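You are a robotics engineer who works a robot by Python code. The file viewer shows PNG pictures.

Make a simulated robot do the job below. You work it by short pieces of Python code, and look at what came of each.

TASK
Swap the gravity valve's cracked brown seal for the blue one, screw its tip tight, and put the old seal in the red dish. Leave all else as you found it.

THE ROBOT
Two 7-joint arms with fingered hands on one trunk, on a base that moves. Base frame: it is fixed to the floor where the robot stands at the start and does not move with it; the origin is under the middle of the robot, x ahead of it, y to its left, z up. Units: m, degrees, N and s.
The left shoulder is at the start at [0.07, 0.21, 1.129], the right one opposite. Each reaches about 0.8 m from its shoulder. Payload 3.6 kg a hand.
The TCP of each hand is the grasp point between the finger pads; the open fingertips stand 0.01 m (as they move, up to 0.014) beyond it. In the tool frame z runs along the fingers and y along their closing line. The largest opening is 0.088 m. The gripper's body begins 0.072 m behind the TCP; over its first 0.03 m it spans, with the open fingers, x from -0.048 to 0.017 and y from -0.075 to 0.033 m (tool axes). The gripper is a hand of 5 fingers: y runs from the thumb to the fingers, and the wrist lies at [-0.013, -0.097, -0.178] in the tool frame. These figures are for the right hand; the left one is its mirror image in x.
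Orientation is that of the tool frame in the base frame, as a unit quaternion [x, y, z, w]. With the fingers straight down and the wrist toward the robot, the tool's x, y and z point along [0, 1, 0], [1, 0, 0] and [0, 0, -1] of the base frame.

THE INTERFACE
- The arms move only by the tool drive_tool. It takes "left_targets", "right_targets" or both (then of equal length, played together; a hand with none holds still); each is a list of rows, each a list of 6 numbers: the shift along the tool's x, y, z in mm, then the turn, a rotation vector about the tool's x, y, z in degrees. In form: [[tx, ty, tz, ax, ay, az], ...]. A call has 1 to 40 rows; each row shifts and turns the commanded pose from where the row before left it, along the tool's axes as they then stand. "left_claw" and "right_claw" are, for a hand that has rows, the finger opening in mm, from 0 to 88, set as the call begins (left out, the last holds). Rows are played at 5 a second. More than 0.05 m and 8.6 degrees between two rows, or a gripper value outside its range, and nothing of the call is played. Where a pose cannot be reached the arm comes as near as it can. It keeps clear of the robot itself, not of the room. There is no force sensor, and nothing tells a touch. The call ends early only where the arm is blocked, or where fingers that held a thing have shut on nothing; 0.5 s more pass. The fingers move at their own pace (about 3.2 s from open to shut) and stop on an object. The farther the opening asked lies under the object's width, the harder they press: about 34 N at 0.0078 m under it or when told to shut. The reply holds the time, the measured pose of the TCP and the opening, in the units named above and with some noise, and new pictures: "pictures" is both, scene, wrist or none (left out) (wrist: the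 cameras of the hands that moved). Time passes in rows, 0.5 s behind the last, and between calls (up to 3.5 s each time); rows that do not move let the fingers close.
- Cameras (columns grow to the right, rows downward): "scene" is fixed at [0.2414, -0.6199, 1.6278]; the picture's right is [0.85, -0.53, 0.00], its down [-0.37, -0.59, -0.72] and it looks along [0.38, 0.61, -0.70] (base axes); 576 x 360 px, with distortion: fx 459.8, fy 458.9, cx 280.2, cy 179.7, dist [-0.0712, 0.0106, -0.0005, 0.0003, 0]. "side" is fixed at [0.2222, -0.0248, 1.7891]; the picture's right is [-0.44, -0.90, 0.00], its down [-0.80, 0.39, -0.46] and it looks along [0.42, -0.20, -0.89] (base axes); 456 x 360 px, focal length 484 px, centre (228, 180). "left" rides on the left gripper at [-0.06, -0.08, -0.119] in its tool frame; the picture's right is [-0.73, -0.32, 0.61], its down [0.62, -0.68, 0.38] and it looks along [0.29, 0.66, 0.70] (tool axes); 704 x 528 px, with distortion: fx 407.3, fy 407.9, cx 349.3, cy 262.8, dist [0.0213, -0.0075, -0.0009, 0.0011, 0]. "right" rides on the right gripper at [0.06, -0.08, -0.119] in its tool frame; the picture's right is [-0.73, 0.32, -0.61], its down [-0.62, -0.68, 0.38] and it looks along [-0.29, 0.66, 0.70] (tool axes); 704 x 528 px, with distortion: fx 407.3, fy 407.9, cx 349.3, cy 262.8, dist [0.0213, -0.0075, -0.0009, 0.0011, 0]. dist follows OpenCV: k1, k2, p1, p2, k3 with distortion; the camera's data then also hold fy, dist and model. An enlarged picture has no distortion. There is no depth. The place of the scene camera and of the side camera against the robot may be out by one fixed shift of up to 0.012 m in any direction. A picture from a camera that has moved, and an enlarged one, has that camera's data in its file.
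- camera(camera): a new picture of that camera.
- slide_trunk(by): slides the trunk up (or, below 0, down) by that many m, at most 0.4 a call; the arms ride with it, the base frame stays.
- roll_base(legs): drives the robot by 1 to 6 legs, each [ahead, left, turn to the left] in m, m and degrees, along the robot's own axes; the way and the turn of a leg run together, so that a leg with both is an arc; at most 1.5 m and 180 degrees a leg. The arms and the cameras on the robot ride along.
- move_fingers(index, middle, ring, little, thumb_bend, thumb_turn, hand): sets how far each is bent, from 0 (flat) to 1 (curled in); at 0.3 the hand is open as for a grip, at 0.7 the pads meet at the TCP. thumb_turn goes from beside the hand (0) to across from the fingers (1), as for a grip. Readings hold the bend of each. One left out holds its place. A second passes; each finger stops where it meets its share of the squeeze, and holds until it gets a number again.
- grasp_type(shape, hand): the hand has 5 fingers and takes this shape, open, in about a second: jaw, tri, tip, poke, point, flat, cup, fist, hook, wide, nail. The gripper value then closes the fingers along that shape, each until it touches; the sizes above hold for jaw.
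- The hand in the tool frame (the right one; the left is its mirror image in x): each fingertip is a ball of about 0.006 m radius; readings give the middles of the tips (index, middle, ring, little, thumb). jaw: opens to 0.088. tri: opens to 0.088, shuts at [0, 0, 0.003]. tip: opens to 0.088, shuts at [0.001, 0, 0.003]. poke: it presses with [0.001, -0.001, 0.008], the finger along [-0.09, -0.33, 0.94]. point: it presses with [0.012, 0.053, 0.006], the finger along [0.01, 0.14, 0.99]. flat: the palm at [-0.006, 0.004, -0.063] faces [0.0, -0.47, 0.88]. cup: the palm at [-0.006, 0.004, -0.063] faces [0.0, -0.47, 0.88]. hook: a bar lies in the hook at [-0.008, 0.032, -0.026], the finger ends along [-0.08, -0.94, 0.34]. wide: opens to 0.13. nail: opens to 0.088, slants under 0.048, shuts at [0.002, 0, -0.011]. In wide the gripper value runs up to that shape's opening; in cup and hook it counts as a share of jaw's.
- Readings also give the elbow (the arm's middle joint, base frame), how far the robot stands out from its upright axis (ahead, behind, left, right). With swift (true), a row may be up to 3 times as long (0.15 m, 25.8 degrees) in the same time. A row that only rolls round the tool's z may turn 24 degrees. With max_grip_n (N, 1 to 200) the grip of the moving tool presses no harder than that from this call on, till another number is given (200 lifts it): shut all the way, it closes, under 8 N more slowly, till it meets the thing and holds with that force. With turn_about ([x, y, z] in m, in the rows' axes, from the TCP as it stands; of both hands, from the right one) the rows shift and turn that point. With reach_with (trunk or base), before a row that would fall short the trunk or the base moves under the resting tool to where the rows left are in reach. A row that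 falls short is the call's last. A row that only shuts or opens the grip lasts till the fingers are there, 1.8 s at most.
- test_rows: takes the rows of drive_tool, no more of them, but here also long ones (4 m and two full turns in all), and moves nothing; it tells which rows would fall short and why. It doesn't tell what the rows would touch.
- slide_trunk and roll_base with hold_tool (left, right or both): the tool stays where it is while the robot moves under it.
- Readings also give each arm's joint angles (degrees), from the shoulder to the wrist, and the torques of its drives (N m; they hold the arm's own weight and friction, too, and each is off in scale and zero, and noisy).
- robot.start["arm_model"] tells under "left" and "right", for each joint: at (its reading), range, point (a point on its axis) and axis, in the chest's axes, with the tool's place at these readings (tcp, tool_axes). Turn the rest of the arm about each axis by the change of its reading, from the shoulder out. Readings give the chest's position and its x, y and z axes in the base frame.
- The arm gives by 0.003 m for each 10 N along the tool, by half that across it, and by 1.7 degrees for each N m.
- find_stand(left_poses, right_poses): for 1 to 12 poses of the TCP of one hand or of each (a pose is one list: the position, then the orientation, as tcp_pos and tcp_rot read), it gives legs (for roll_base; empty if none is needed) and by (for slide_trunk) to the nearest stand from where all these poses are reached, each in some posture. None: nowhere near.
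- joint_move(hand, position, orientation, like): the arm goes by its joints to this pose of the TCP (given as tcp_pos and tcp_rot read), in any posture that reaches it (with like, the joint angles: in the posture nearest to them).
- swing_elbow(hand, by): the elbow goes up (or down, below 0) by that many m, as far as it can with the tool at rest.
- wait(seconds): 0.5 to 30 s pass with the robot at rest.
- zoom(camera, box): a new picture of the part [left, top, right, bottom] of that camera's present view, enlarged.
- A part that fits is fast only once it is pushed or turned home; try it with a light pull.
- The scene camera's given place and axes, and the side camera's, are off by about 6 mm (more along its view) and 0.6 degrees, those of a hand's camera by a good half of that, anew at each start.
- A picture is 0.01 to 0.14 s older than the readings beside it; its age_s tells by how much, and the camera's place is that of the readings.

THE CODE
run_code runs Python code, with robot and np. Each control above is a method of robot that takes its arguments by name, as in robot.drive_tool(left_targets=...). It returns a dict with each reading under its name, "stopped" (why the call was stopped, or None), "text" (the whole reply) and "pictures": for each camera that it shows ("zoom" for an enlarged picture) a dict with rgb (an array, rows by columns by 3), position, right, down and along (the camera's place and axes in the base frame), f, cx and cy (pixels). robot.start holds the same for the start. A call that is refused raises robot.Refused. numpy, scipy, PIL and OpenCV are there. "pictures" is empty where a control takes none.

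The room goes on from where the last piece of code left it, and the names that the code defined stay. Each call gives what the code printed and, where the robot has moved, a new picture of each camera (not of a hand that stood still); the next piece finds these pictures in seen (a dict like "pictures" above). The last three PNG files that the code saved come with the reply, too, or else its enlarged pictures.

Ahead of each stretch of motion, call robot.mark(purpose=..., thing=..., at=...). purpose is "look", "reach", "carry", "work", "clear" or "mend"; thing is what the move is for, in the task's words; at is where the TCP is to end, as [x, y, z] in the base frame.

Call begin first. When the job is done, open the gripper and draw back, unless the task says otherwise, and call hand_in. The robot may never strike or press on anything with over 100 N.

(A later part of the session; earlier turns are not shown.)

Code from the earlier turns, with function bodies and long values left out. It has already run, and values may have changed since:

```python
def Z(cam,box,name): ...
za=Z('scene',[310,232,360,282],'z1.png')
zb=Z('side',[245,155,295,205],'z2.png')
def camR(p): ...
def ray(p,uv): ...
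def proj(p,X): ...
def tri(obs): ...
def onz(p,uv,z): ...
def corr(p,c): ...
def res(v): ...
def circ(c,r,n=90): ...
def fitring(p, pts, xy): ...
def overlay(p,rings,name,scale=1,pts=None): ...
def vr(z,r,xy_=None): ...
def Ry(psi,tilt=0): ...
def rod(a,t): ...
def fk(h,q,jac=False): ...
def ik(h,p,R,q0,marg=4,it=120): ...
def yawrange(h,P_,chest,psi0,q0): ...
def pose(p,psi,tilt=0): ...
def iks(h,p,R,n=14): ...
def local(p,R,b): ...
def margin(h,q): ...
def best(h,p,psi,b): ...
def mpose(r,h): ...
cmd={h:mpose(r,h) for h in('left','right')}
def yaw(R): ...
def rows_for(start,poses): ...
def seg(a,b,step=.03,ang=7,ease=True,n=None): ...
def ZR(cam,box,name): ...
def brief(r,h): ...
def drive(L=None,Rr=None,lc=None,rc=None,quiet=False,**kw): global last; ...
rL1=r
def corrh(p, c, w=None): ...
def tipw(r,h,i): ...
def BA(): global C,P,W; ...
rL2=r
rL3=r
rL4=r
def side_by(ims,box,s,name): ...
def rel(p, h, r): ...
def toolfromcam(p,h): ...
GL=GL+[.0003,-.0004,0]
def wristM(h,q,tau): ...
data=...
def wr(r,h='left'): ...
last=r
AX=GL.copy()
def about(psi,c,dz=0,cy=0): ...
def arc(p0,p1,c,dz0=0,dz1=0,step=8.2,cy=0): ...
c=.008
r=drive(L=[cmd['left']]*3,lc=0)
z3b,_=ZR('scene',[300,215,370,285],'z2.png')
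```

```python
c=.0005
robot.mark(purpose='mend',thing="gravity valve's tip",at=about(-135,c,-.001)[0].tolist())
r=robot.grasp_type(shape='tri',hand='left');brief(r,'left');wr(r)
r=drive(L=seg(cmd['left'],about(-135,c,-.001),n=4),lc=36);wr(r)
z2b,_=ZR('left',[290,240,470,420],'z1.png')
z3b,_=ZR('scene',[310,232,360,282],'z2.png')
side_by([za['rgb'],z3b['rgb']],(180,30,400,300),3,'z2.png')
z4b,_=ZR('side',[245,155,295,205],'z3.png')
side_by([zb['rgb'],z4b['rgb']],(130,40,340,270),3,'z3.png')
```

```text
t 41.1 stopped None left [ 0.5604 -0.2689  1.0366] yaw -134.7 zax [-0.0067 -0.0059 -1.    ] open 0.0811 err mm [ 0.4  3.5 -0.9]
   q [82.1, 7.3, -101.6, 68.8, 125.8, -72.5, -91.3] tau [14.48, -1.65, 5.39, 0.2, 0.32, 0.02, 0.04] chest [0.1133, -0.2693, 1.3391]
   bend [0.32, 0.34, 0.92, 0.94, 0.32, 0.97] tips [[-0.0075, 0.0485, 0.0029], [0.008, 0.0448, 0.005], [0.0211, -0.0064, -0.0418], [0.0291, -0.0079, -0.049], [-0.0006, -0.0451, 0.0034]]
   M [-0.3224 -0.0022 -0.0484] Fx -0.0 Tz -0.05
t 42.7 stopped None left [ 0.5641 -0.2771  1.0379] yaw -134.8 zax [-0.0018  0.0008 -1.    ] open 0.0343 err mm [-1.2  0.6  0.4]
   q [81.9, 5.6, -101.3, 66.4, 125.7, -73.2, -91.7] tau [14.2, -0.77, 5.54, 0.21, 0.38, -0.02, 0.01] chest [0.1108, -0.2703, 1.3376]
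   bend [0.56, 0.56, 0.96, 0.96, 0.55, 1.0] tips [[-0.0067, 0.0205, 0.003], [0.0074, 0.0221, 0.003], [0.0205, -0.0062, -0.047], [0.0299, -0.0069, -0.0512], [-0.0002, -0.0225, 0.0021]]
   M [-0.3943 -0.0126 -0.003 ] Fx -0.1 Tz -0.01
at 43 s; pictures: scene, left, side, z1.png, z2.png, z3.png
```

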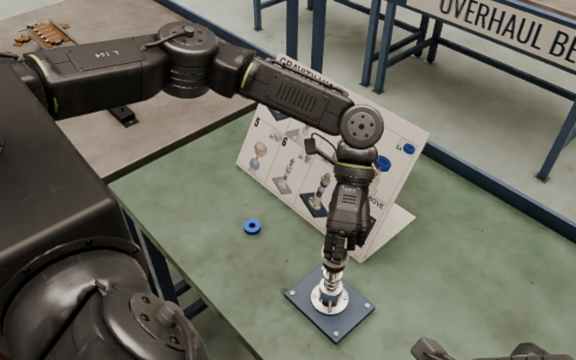

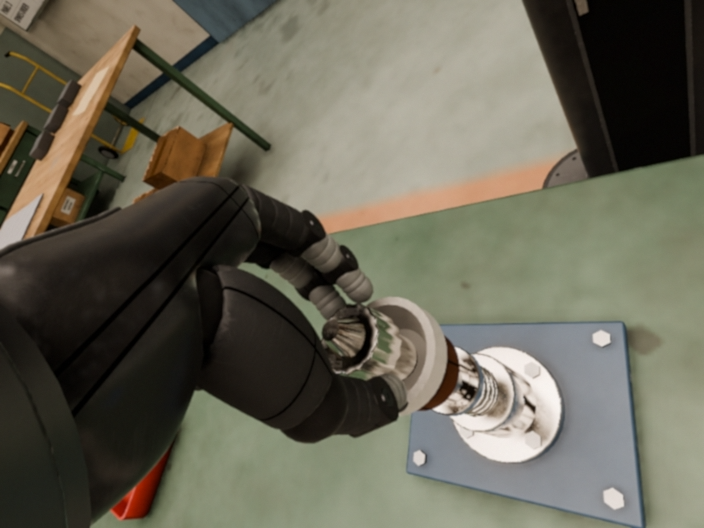

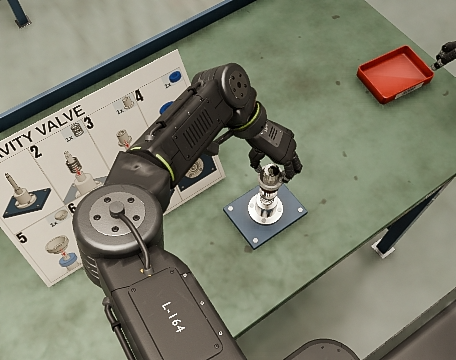

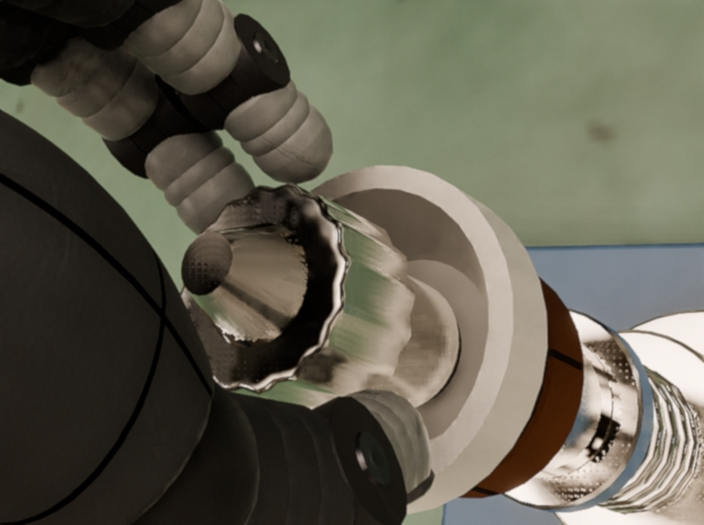

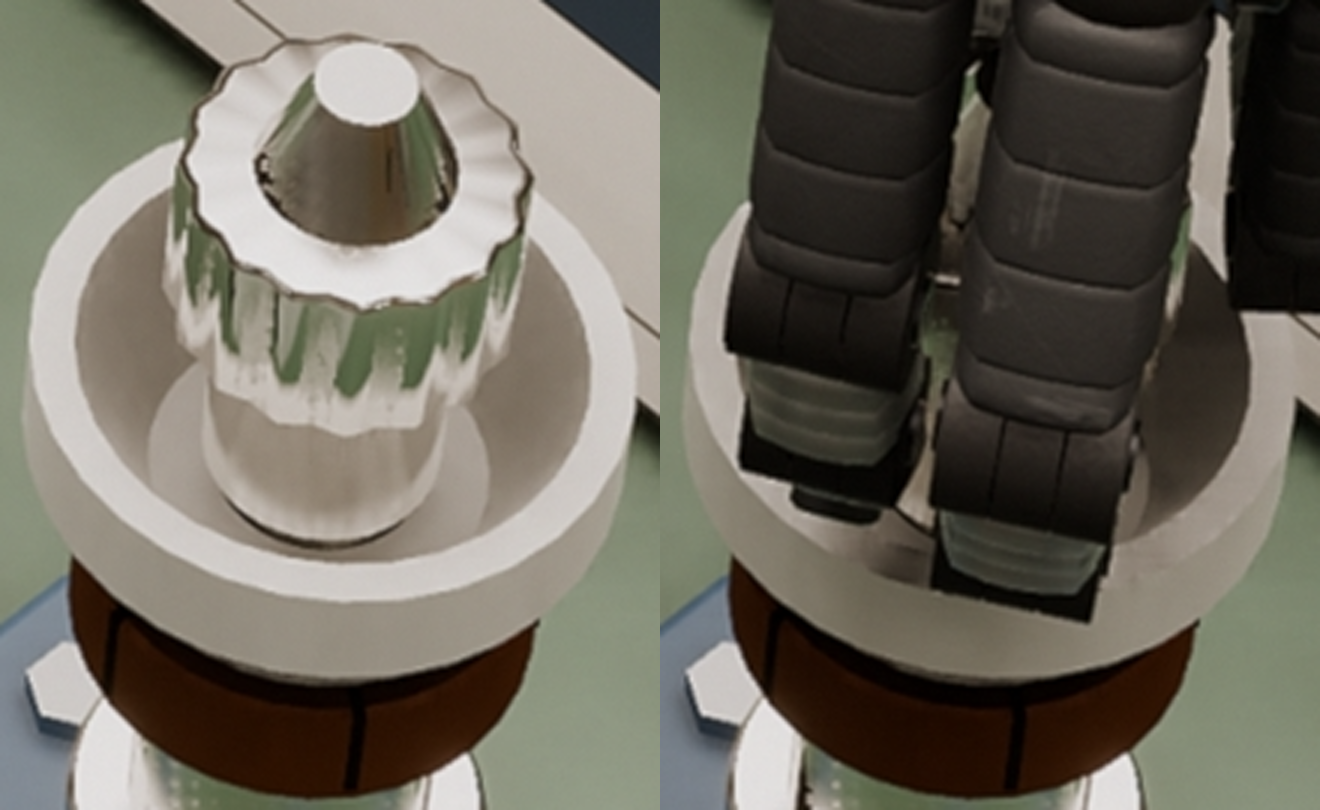

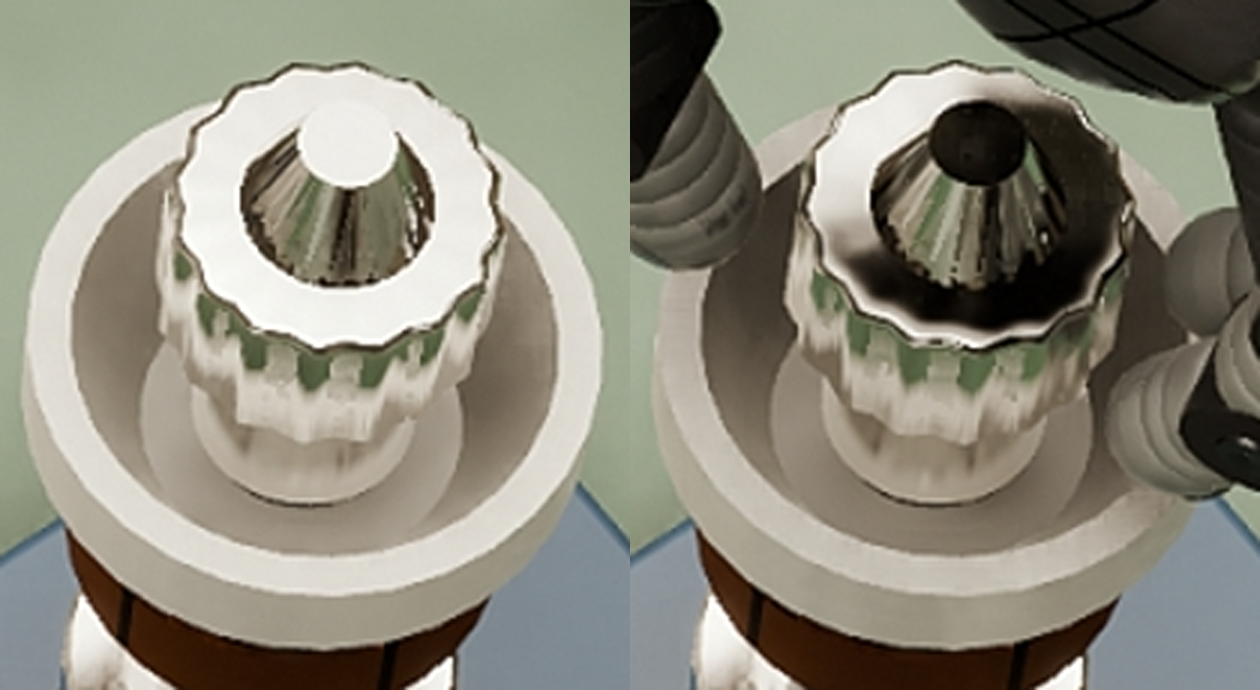

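```python
robot.mark(purpose='work',thing="gravity valve's tip",at=AX.tolist())
r=drive(L=[cmd['left']],lc=0);wr(r)
z1c,_=ZR('left',[290,240,470,420],'z1.png')
z4c0,_=ZR('side',[245,155,295,205],'z3.png')
r=drive(L=[(cmd['left'][0],Ry(a)) for a in(-127,-112,-95,-82,-76)]);wr(r)
z2c,_=ZR('left',[290,240,470,420],'z1.png')
side_by([z1c['rgb'],z2c['rgb']],(100,80,600,520),1.3,'z1.png')
z3c,_=ZR('scene',[310,232,360,282],'z2.png')
side_by([za['rgb'],z3c['rgb']],(180,30,400,300),3,'z2.png')
z4c,_=ZR('side',[245,155,295,205],'z3.png')
side_by([z4c0['rgb'],z4c['rgb']],(130,40,340,270),3,'z3.png')
```

```text
t 44.3 stopped None left [ 0.5637 -0.2762  1.0377] yaw -134.8 zax [-0.0026 -0.0011 -1.    ] open 0.016 err mm [-1.6  1.5  0.2]
   q [81.9, 5.4, -101.3, 66.1, 125.8, -73.4, -91.8] tau [14.2, -0.22, 5.4, -0.45, 0.12, -0.12, -0.04] chest [0.1107, -0.2705, 1.3376]
   bend [0.63, 0.61, 0.98, 0.99, 0.6, 1.0] tips [[-0.008, 0.0135, 0.0029], [0.0034, 0.0161, 0.0035], [0.0211, -0.0053, -0.0506], [0.0302, -0.0061, -0.0564], [-0.001, -0.0161, 0.002]]
   M [-0.1409 -0.0683  0.1015] Fx -0.4 Tz 0.06
t 46.0 stopped None left [ 0.5669 -0.2778  1.0374] yaw -76.1 zax [ 0.0025 -0.0037 -1.    ] open 0.0147 err mm [ 1.6 -0.1 -0.1]
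   q [99.9, 13.7, -125.2, 96.8, 108.3, -19.8, -15.8] tau [13.72, 1.19, 4.53, -1.71, -0.33, 0.02, -0.02] chest [0.1109, -0.2694, 1.3384]
   bend [0.62, 0.63, 1.0, 1.0, 0.6, 0.97] tips [[-0.0071, 0.0152, 0.0029], [0.0086, 0.0141, 0.0028], [0.0204, -0.0031, -0.0544], [0.0307, -0.0052, -0.059], [-0.0059, -0.0155, 0.0023]]
   M [ 0.2309  0.7223 -0.5192] Fx 4.0 Tz -0.13
at 46 s; pictures: scene, left, side, z1.png, z2.png, z3.png
```

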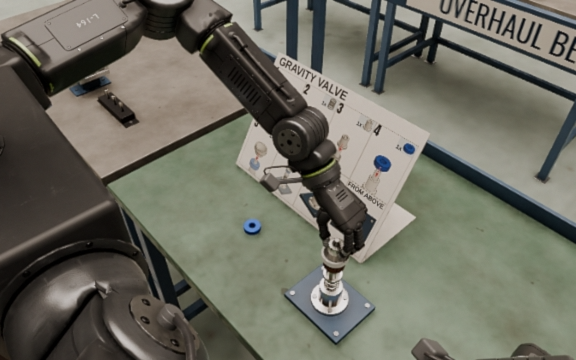

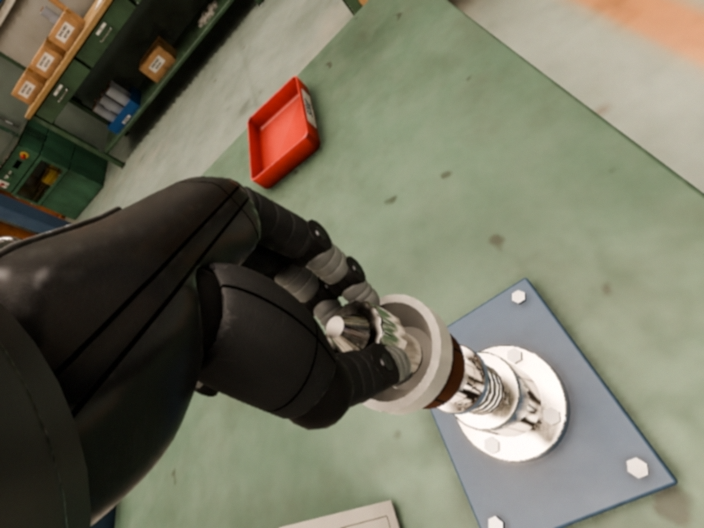

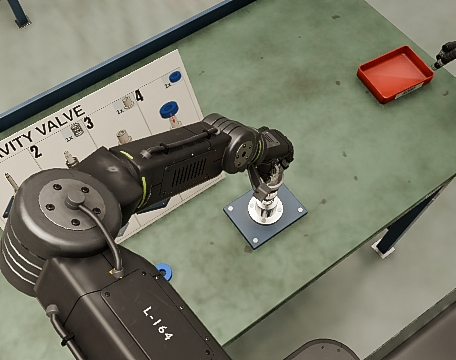

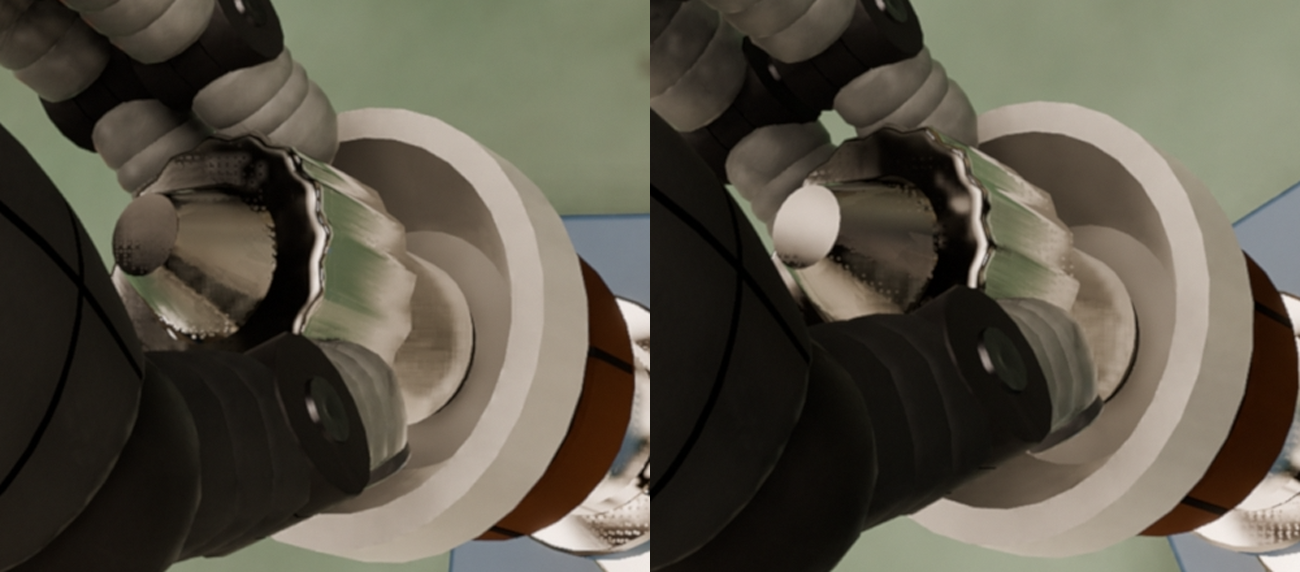

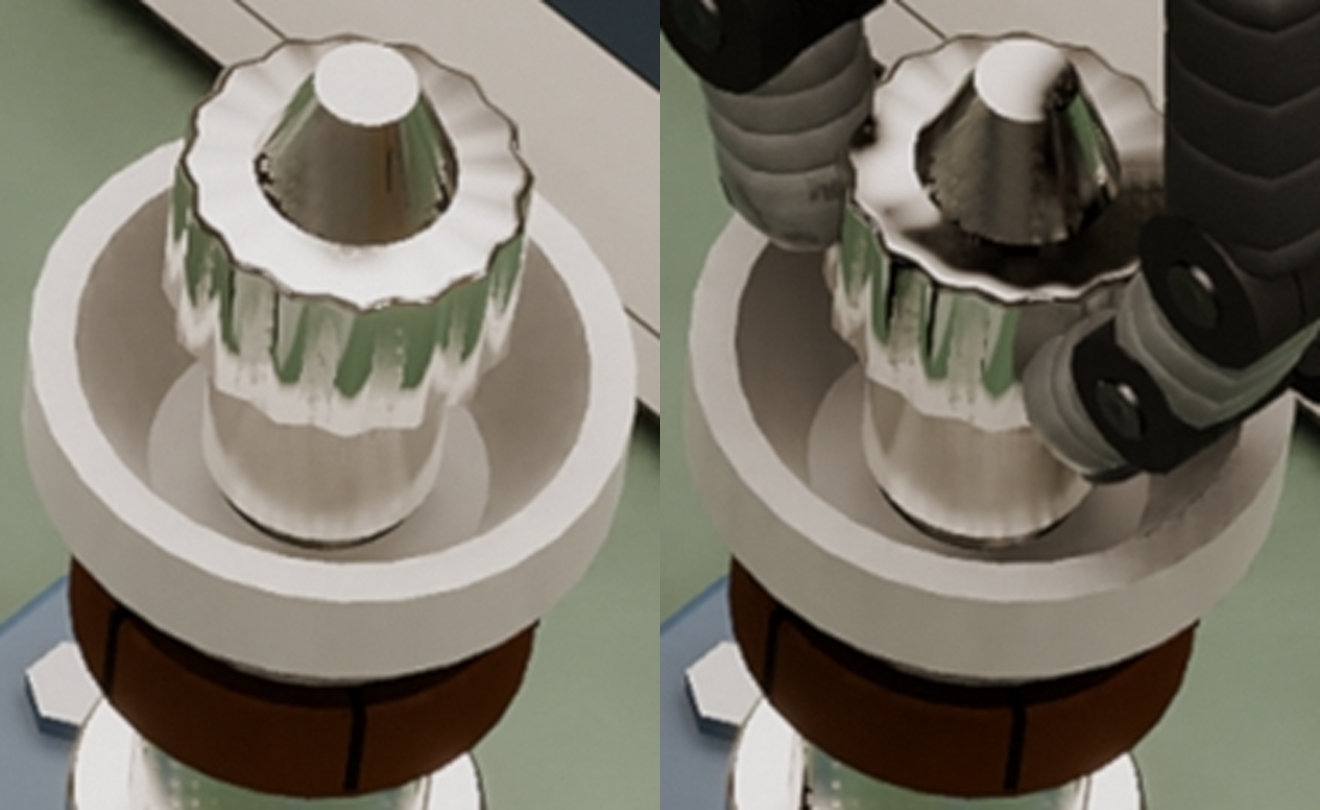

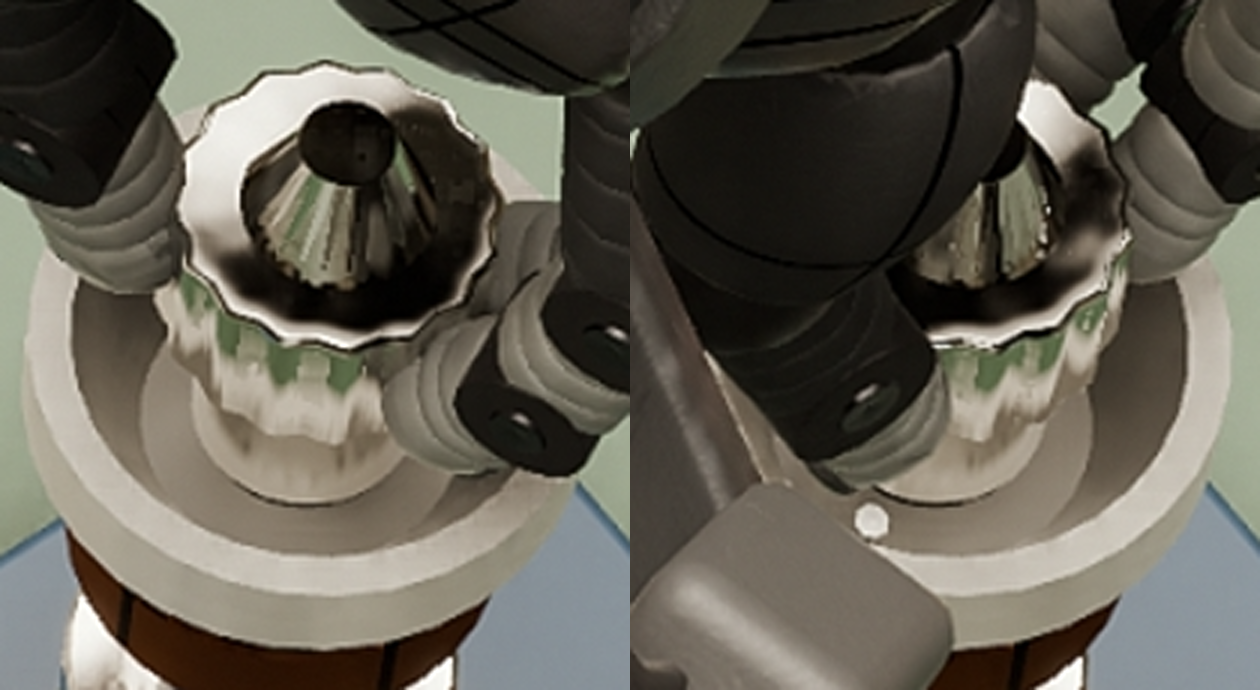

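```python
r=drive(L=arc(-76,38,0,-.001,-.0003),max_grip_n=18);wr(r)
z2d,_=ZR('left',[290,240,470,420],'z1.png')
z3d,_=ZR('scene',[310,232,360,282],'z2.png')
side_by([za['rgb'],z3d['rgb']],(180,30,400,300),3,'z2.png')
```

```text
t 49.7 stopped None left [ 0.5665 -0.2792  1.0378] yaw 37.9 zax [ 0.0045 -0.0044 -1.    ] open 0.0169 err mm [ 0.8 -1.1 -0.4]
   q [101.5, -9.9, -123.1, 95.2, 71.2, -80.5, 139.9] tau [10.82, 2.32, 2.35, -0.71, 0.37, -1.29, -0.09] chest [0.1103, -0.271, 1.3381]
   bend [0.64, 0.61, 1.0, 1.0, 0.61, 1.0] tips [[-0.0088, 0.0127, 0.0027], [0.0079, 0.0151, 0.0025], [0.0204, -0.0031, -0.0544], [0.0307, -0.0052, -0.059], [-0.0023, -0.0175, 0.002]]
   M [-0.7353  0.9562 -0.6078] Fx 5.3 Tz -0.10
at 50 s; pictures: scene, left, side, z1.png, z2.png
```

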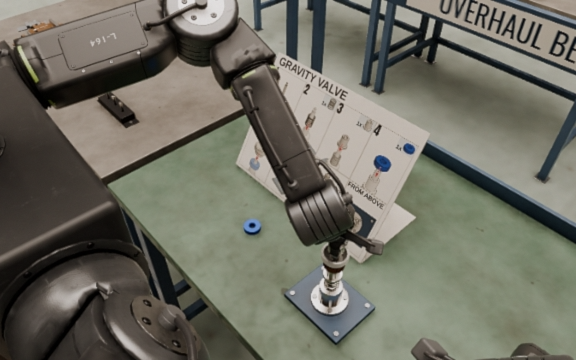

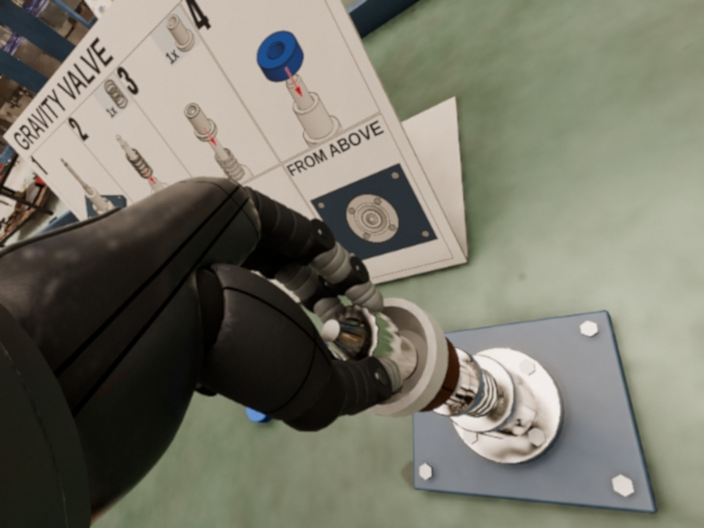

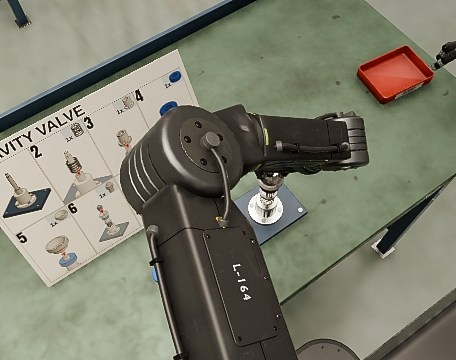

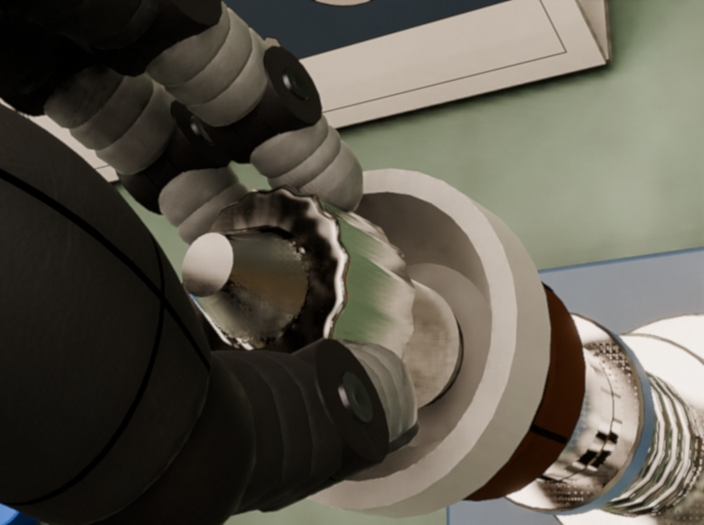

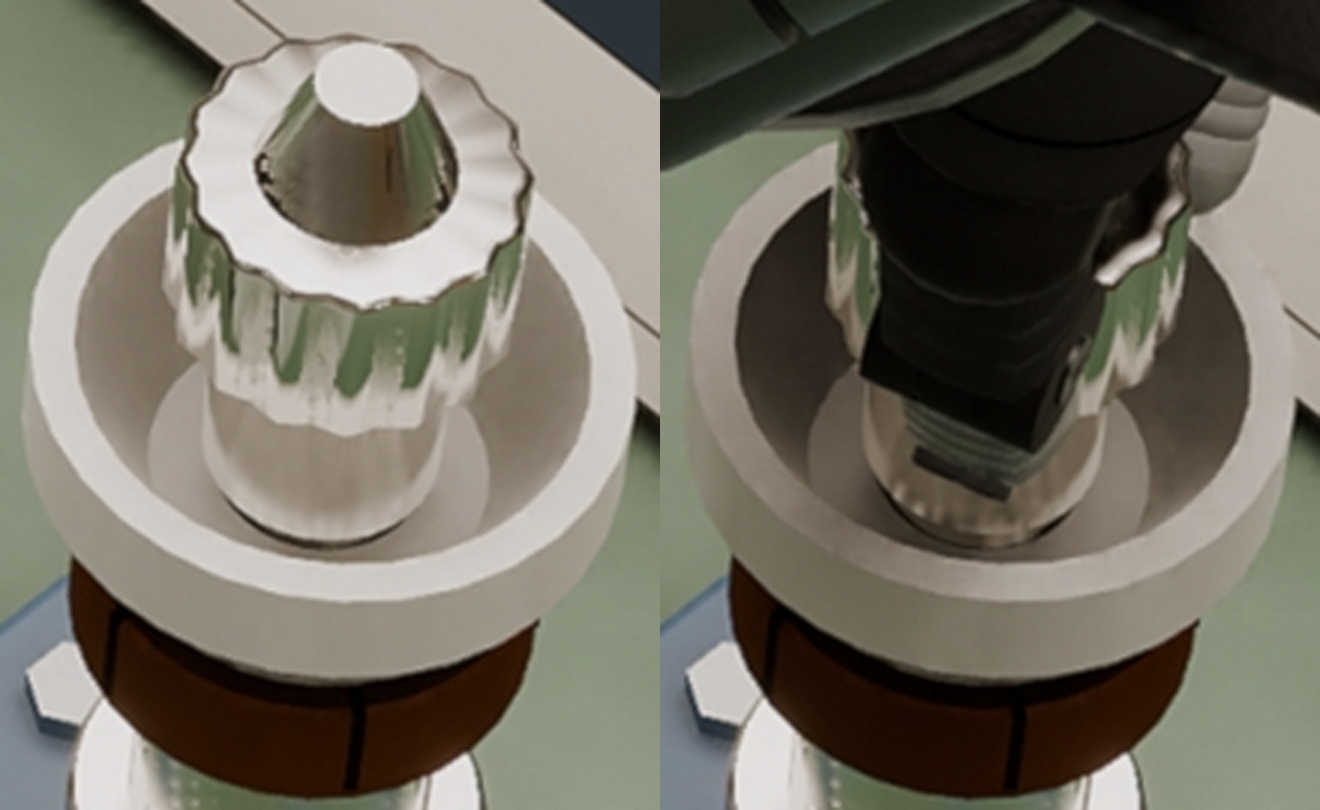

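```python
def rewind(p0,p1,n=12,lc=38):
    a=cmd['left']
    return drive(L=[a]*3+seg(a,(a[0],Ry(p1)),n=n),lc=lc)
r=rewind(38,-135);wr(r)
z2e,_=ZR('left',[290,240,470,420],'z1.png')
side_by([z2b['rgb'],z2e['rgb']],(100,80,600,520),1.3,'z1.png')
z4e,_=ZR('side',[245,155,295,205],'z3.png')
side_by([zb['rgb'],z4b['rgb'],z4e['rgb']],(170,40,320,230),3,'z3.png')
```

```text
t 54.7 stopped None left [ 0.5649 -0.2765  1.0395] yaw -135.0 zax [ 0.0011 -0.0026 -1.    ] open 0.038 err mm [-0.8  1.6  1.3]
   q [82.2, 5.6, -101.5, 66.5, 126.0, -73.2, -92.0] tau [14.59, -1.28, 5.47, -0.04, 0.3, -0.11, 0.12] chest [0.1107, -0.2701, 1.3388]
   bend [0.53, 0.53, 0.95, 0.96, 0.53, 1.0] tips [[-0.007, 0.0252, 0.003], [0.0076, 0.0251, 0.0029], [0.0214, -0.006, -0.0467], [0.0308, -0.0067, -0.0523], [-0.0004, -0.0269, 0.0029]]
   M [-0.2808 -0.1523 -0.0355] Fx -0.8 Tz -0.12
at 55 s; pictures: scene, left, side, z1.png, z3.png
```

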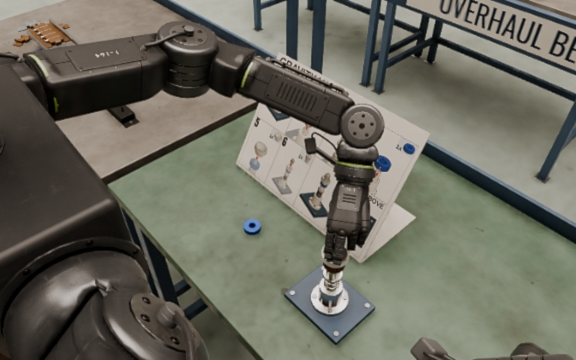

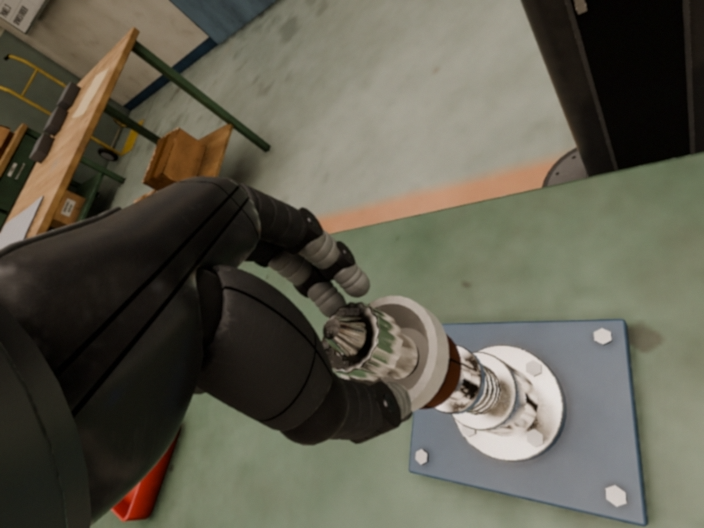

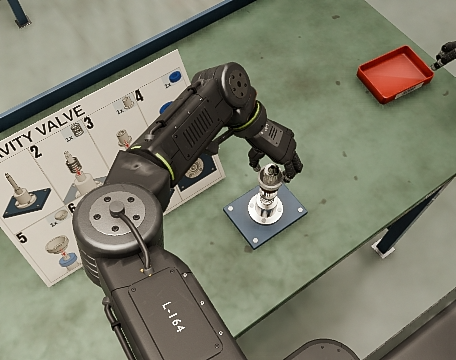

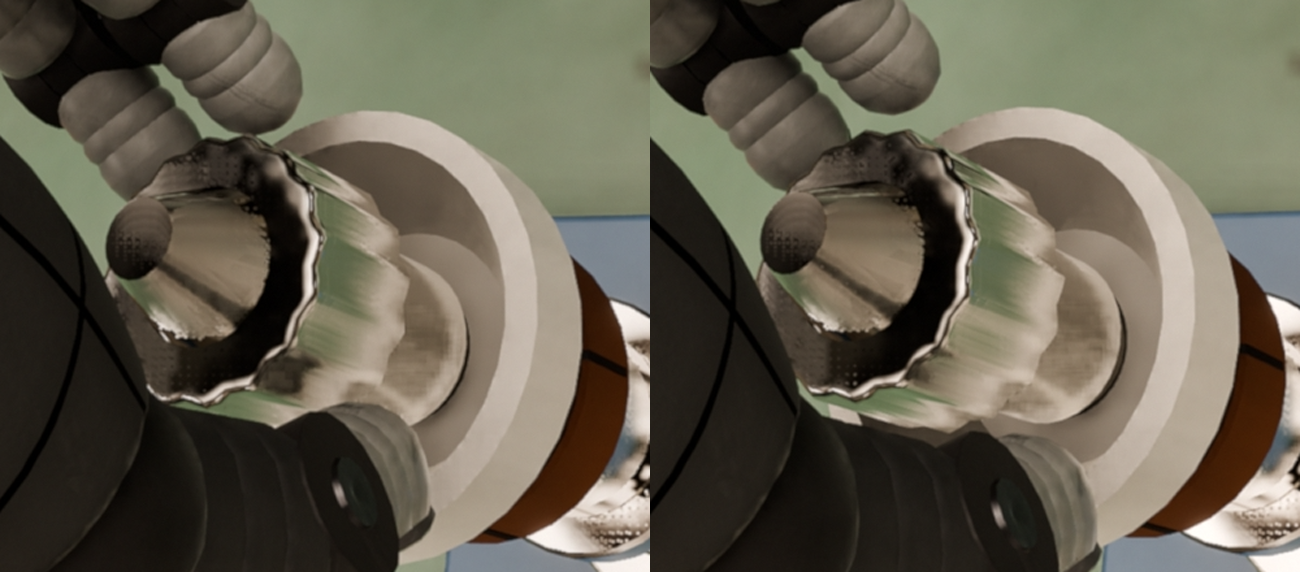

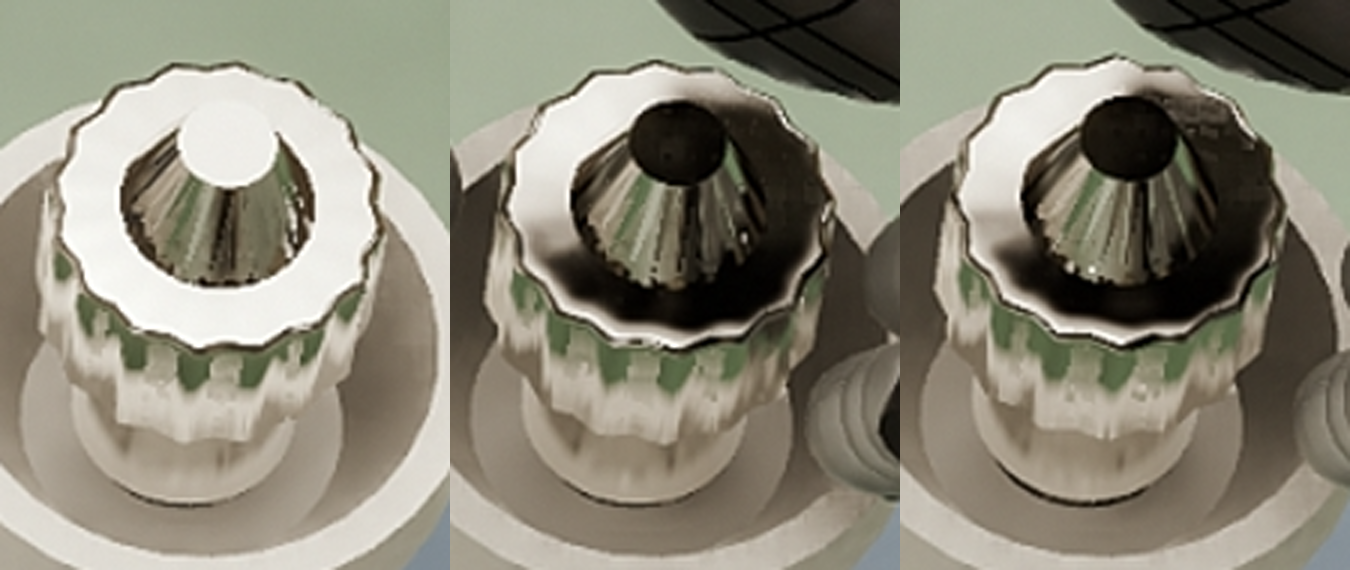

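```python
r=drive(L=[cmd['left']],lc=0,max_grip_n=15);wr(r)
z1f,_=ZR('left',[290,240,470,420],'z1.png')
r=drive(L=arc(-135,35,0,-.0003,.0022));wr(r)
z2f,_=ZR('left',[290,240,470,420],'z1.png')
side_by([z1f['rgb'],z2f['rgb']],(100,80,600,520),1.3,'z1.png')
z3f,_=ZR('scene',[310,232,360,282],'z2.png')
side_by([za['rgb'],z3f['rgb']],(180,30,400,300),3,'z2.png')
```

```text
t 56.5 stopped None left [ 0.565  -0.2767  1.0395] yaw -134.9 zax [ 0.0018 -0.0008 -1.    ] open 0.0187 err mm [-0.7  1.4  1.3]
   q [82.3, 5.5, -101.5, 66.5, 125.9, -73.2, -91.9] tau [14.03, -0.58, 5.71, -0.04, 0.38, -0.02, 0.03] chest [0.1108, -0.2702, 1.3388]
   bend [0.61, 0.6, 0.98, 1.0, 0.62, 1.0] tips [[-0.007, 0.0164, 0.0026], [0.0069, 0.0165, 0.0041], [0.021, -0.006, -0.0505], [0.0311, -0.0051, -0.0554], [-0.0007, -0.0166, 0.0023]]
   M [-0.3883 -0.0237 -0.0197] Fx -0.1 Tz -0.03
t 61.7 stopped None left [ 0.5654 -0.2768  1.0407] yaw 35.3 zax [ 0.0045 -0.0001 -1.    ] open 0.0182 err mm [-0.3  1.3  0. ]
   q [100.4, -8.3, -121.7, 96.5, 68.4, -81.5, 137.8] tau [12.33, 2.5, 3.76, -2.4, -0.37, -1.53, -0.05] chest [0.112, -0.2721, 1.3369]
   bend [0.62, 0.62, 1.0, 1.0, 0.61, 1.0] tips [[-0.0071, 0.0151, 0.0025], [0.0077, 0.0149, 0.0041], [0.0212, -0.0042, -0.0553], [0.0307, -0.0044, -0.0585], [-0.0005, -0.0168, 0.0028]]
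   M [-1.3796  0.6341 -0.4152] Fx 3.5 Tz -0.08
at 62 s; pictures: scene, left, side, z1.png, z2.png
```

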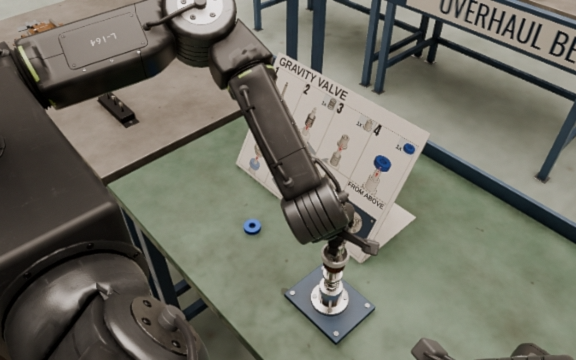

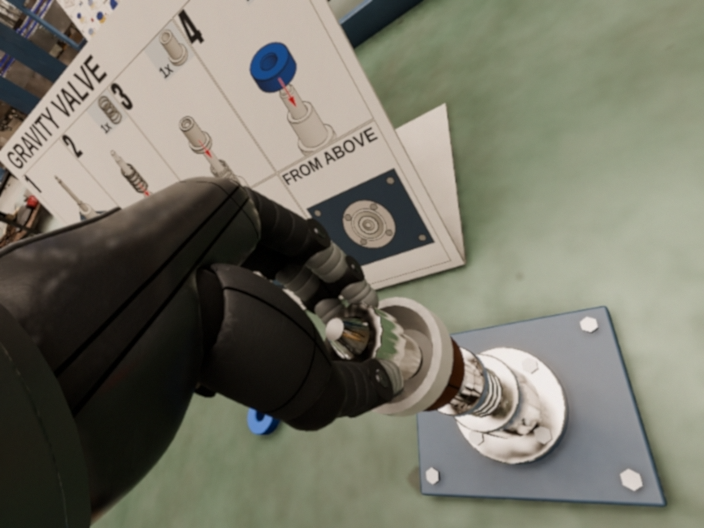

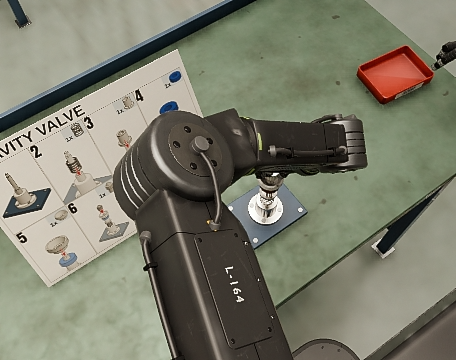

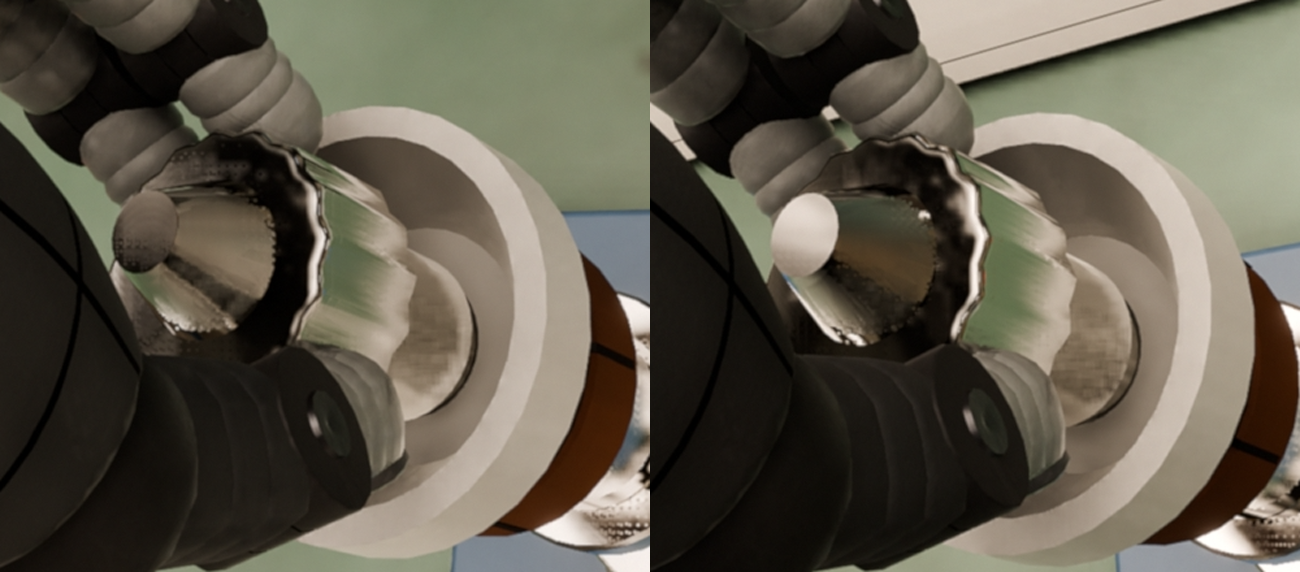

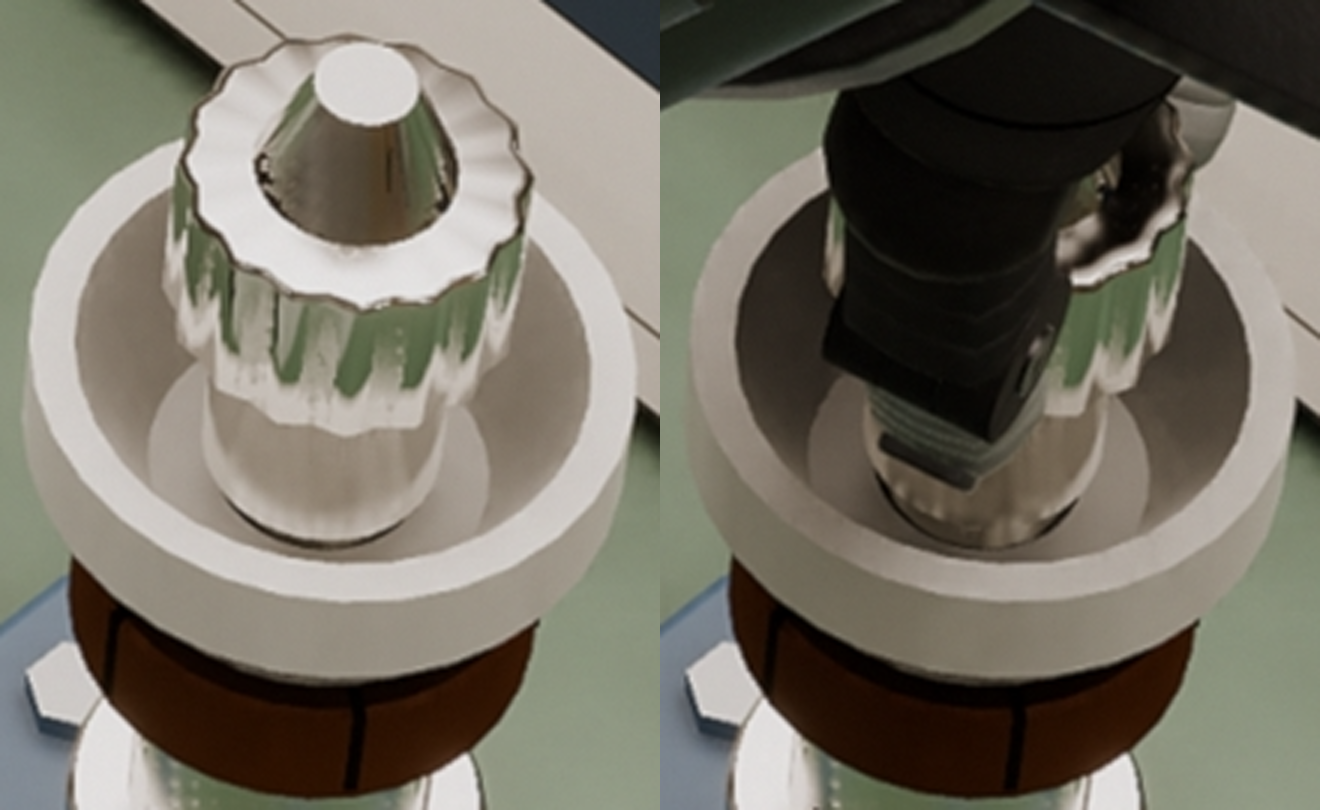

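```python
def unscrew(dz):
    a=about(yaw(cmd['left'][1]),0,dz)
    r=drive(L=[a]*3+seg(a,(a[0],Ry(-135)),n=12),lc=38,quiet=True)
    r=drive(L=[cmd['left']],lc=0,max_grip_n=15);wr(r)
    z1f,_=ZR('left',[290,240,470,420],'z1.png')
    z4,_=ZR('side',[245,155,295,205],'z3.png')
    side_by([zb['rgb'],z4e['rgb'],z4['rgb']],(170,20,320,230),3,'z3.png')
    r=drive(L=arc(-135,35,0,dz,dz+.0027));wr(r)
    z2f,_=ZR('left',[290,240,470,420],'z1.png')
    side_by([z1f['rgb'],z2f['rgb']],(100,80,600,520),1.3,'z1.png')
    z3f,_=ZR('scene',[310,232,360,282],'z2.png')
    side_by([za['rgb'],z3f['rgb']],(180,30,400,300),3,'z2.png')
    return z1f,z2f,z3f,z4
U3=unscrew(.0004)
```

```text
t 67.3 stopped None left [ 0.5648 -0.2785  1.0386] yaw -134.8 zax [ 0.0004  0.0063 -1.    ] open 0.019 err mm [-0.9 -0.4 -0.3]
   q [82.0, 5.3, -101.1, 66.1, 125.5, -73.6, -91.5] tau [14.45, -0.29, 5.81, 0.55, 0.29, -0.16, 0.05] chest [0.1111, -0.2698, 1.3374]
   bend [0.61, 0.61, 0.99, 1.0, 0.6, 1.0] tips [[-0.0074, 0.0144, 0.0043], [0.0066, 0.016, 0.0041], [0.0206, -0.0065, -0.0508], [0.0304, -0.0064, -0.0561], [-0.0012, -0.017, 0.0026]]
   M [-0.2917 -0.1518  0.0518] Fx -0.8 Tz -0.03
t 72.3 stopped None left [ 0.5651 -0.2773  1.0387] yaw 35.0 zax [-0.0018  0.0009 -1.    ] open 0.0181 err mm [-0.6  0.8 -2.9]
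   q [100.4, -8.4, -121.8, 96.5, 68.6, -81.3, 137.4] tau [13.44, 1.5, 5.14, -2.07, -0.42, -1.0, 0.11] chest [0.1122, -0.2705, 1.3375]
   bend [0.62, 0.62, 1.0, 1.0, 0.6, 1.0] tips [[-0.0082, 0.0134, 0.003], [0.0064, 0.0151, 0.0041], [0.0202, -0.0047, -0.0559], [0.0318, -0.0031, -0.0595], [0.0, -0.0165, 0.0019]]
   M [-1.035   0.2148 -0.2996] Fx 1.2 Tz -0.18
at 72 s; pictures: scene, side, z3.png, z1.png, z2.png
```

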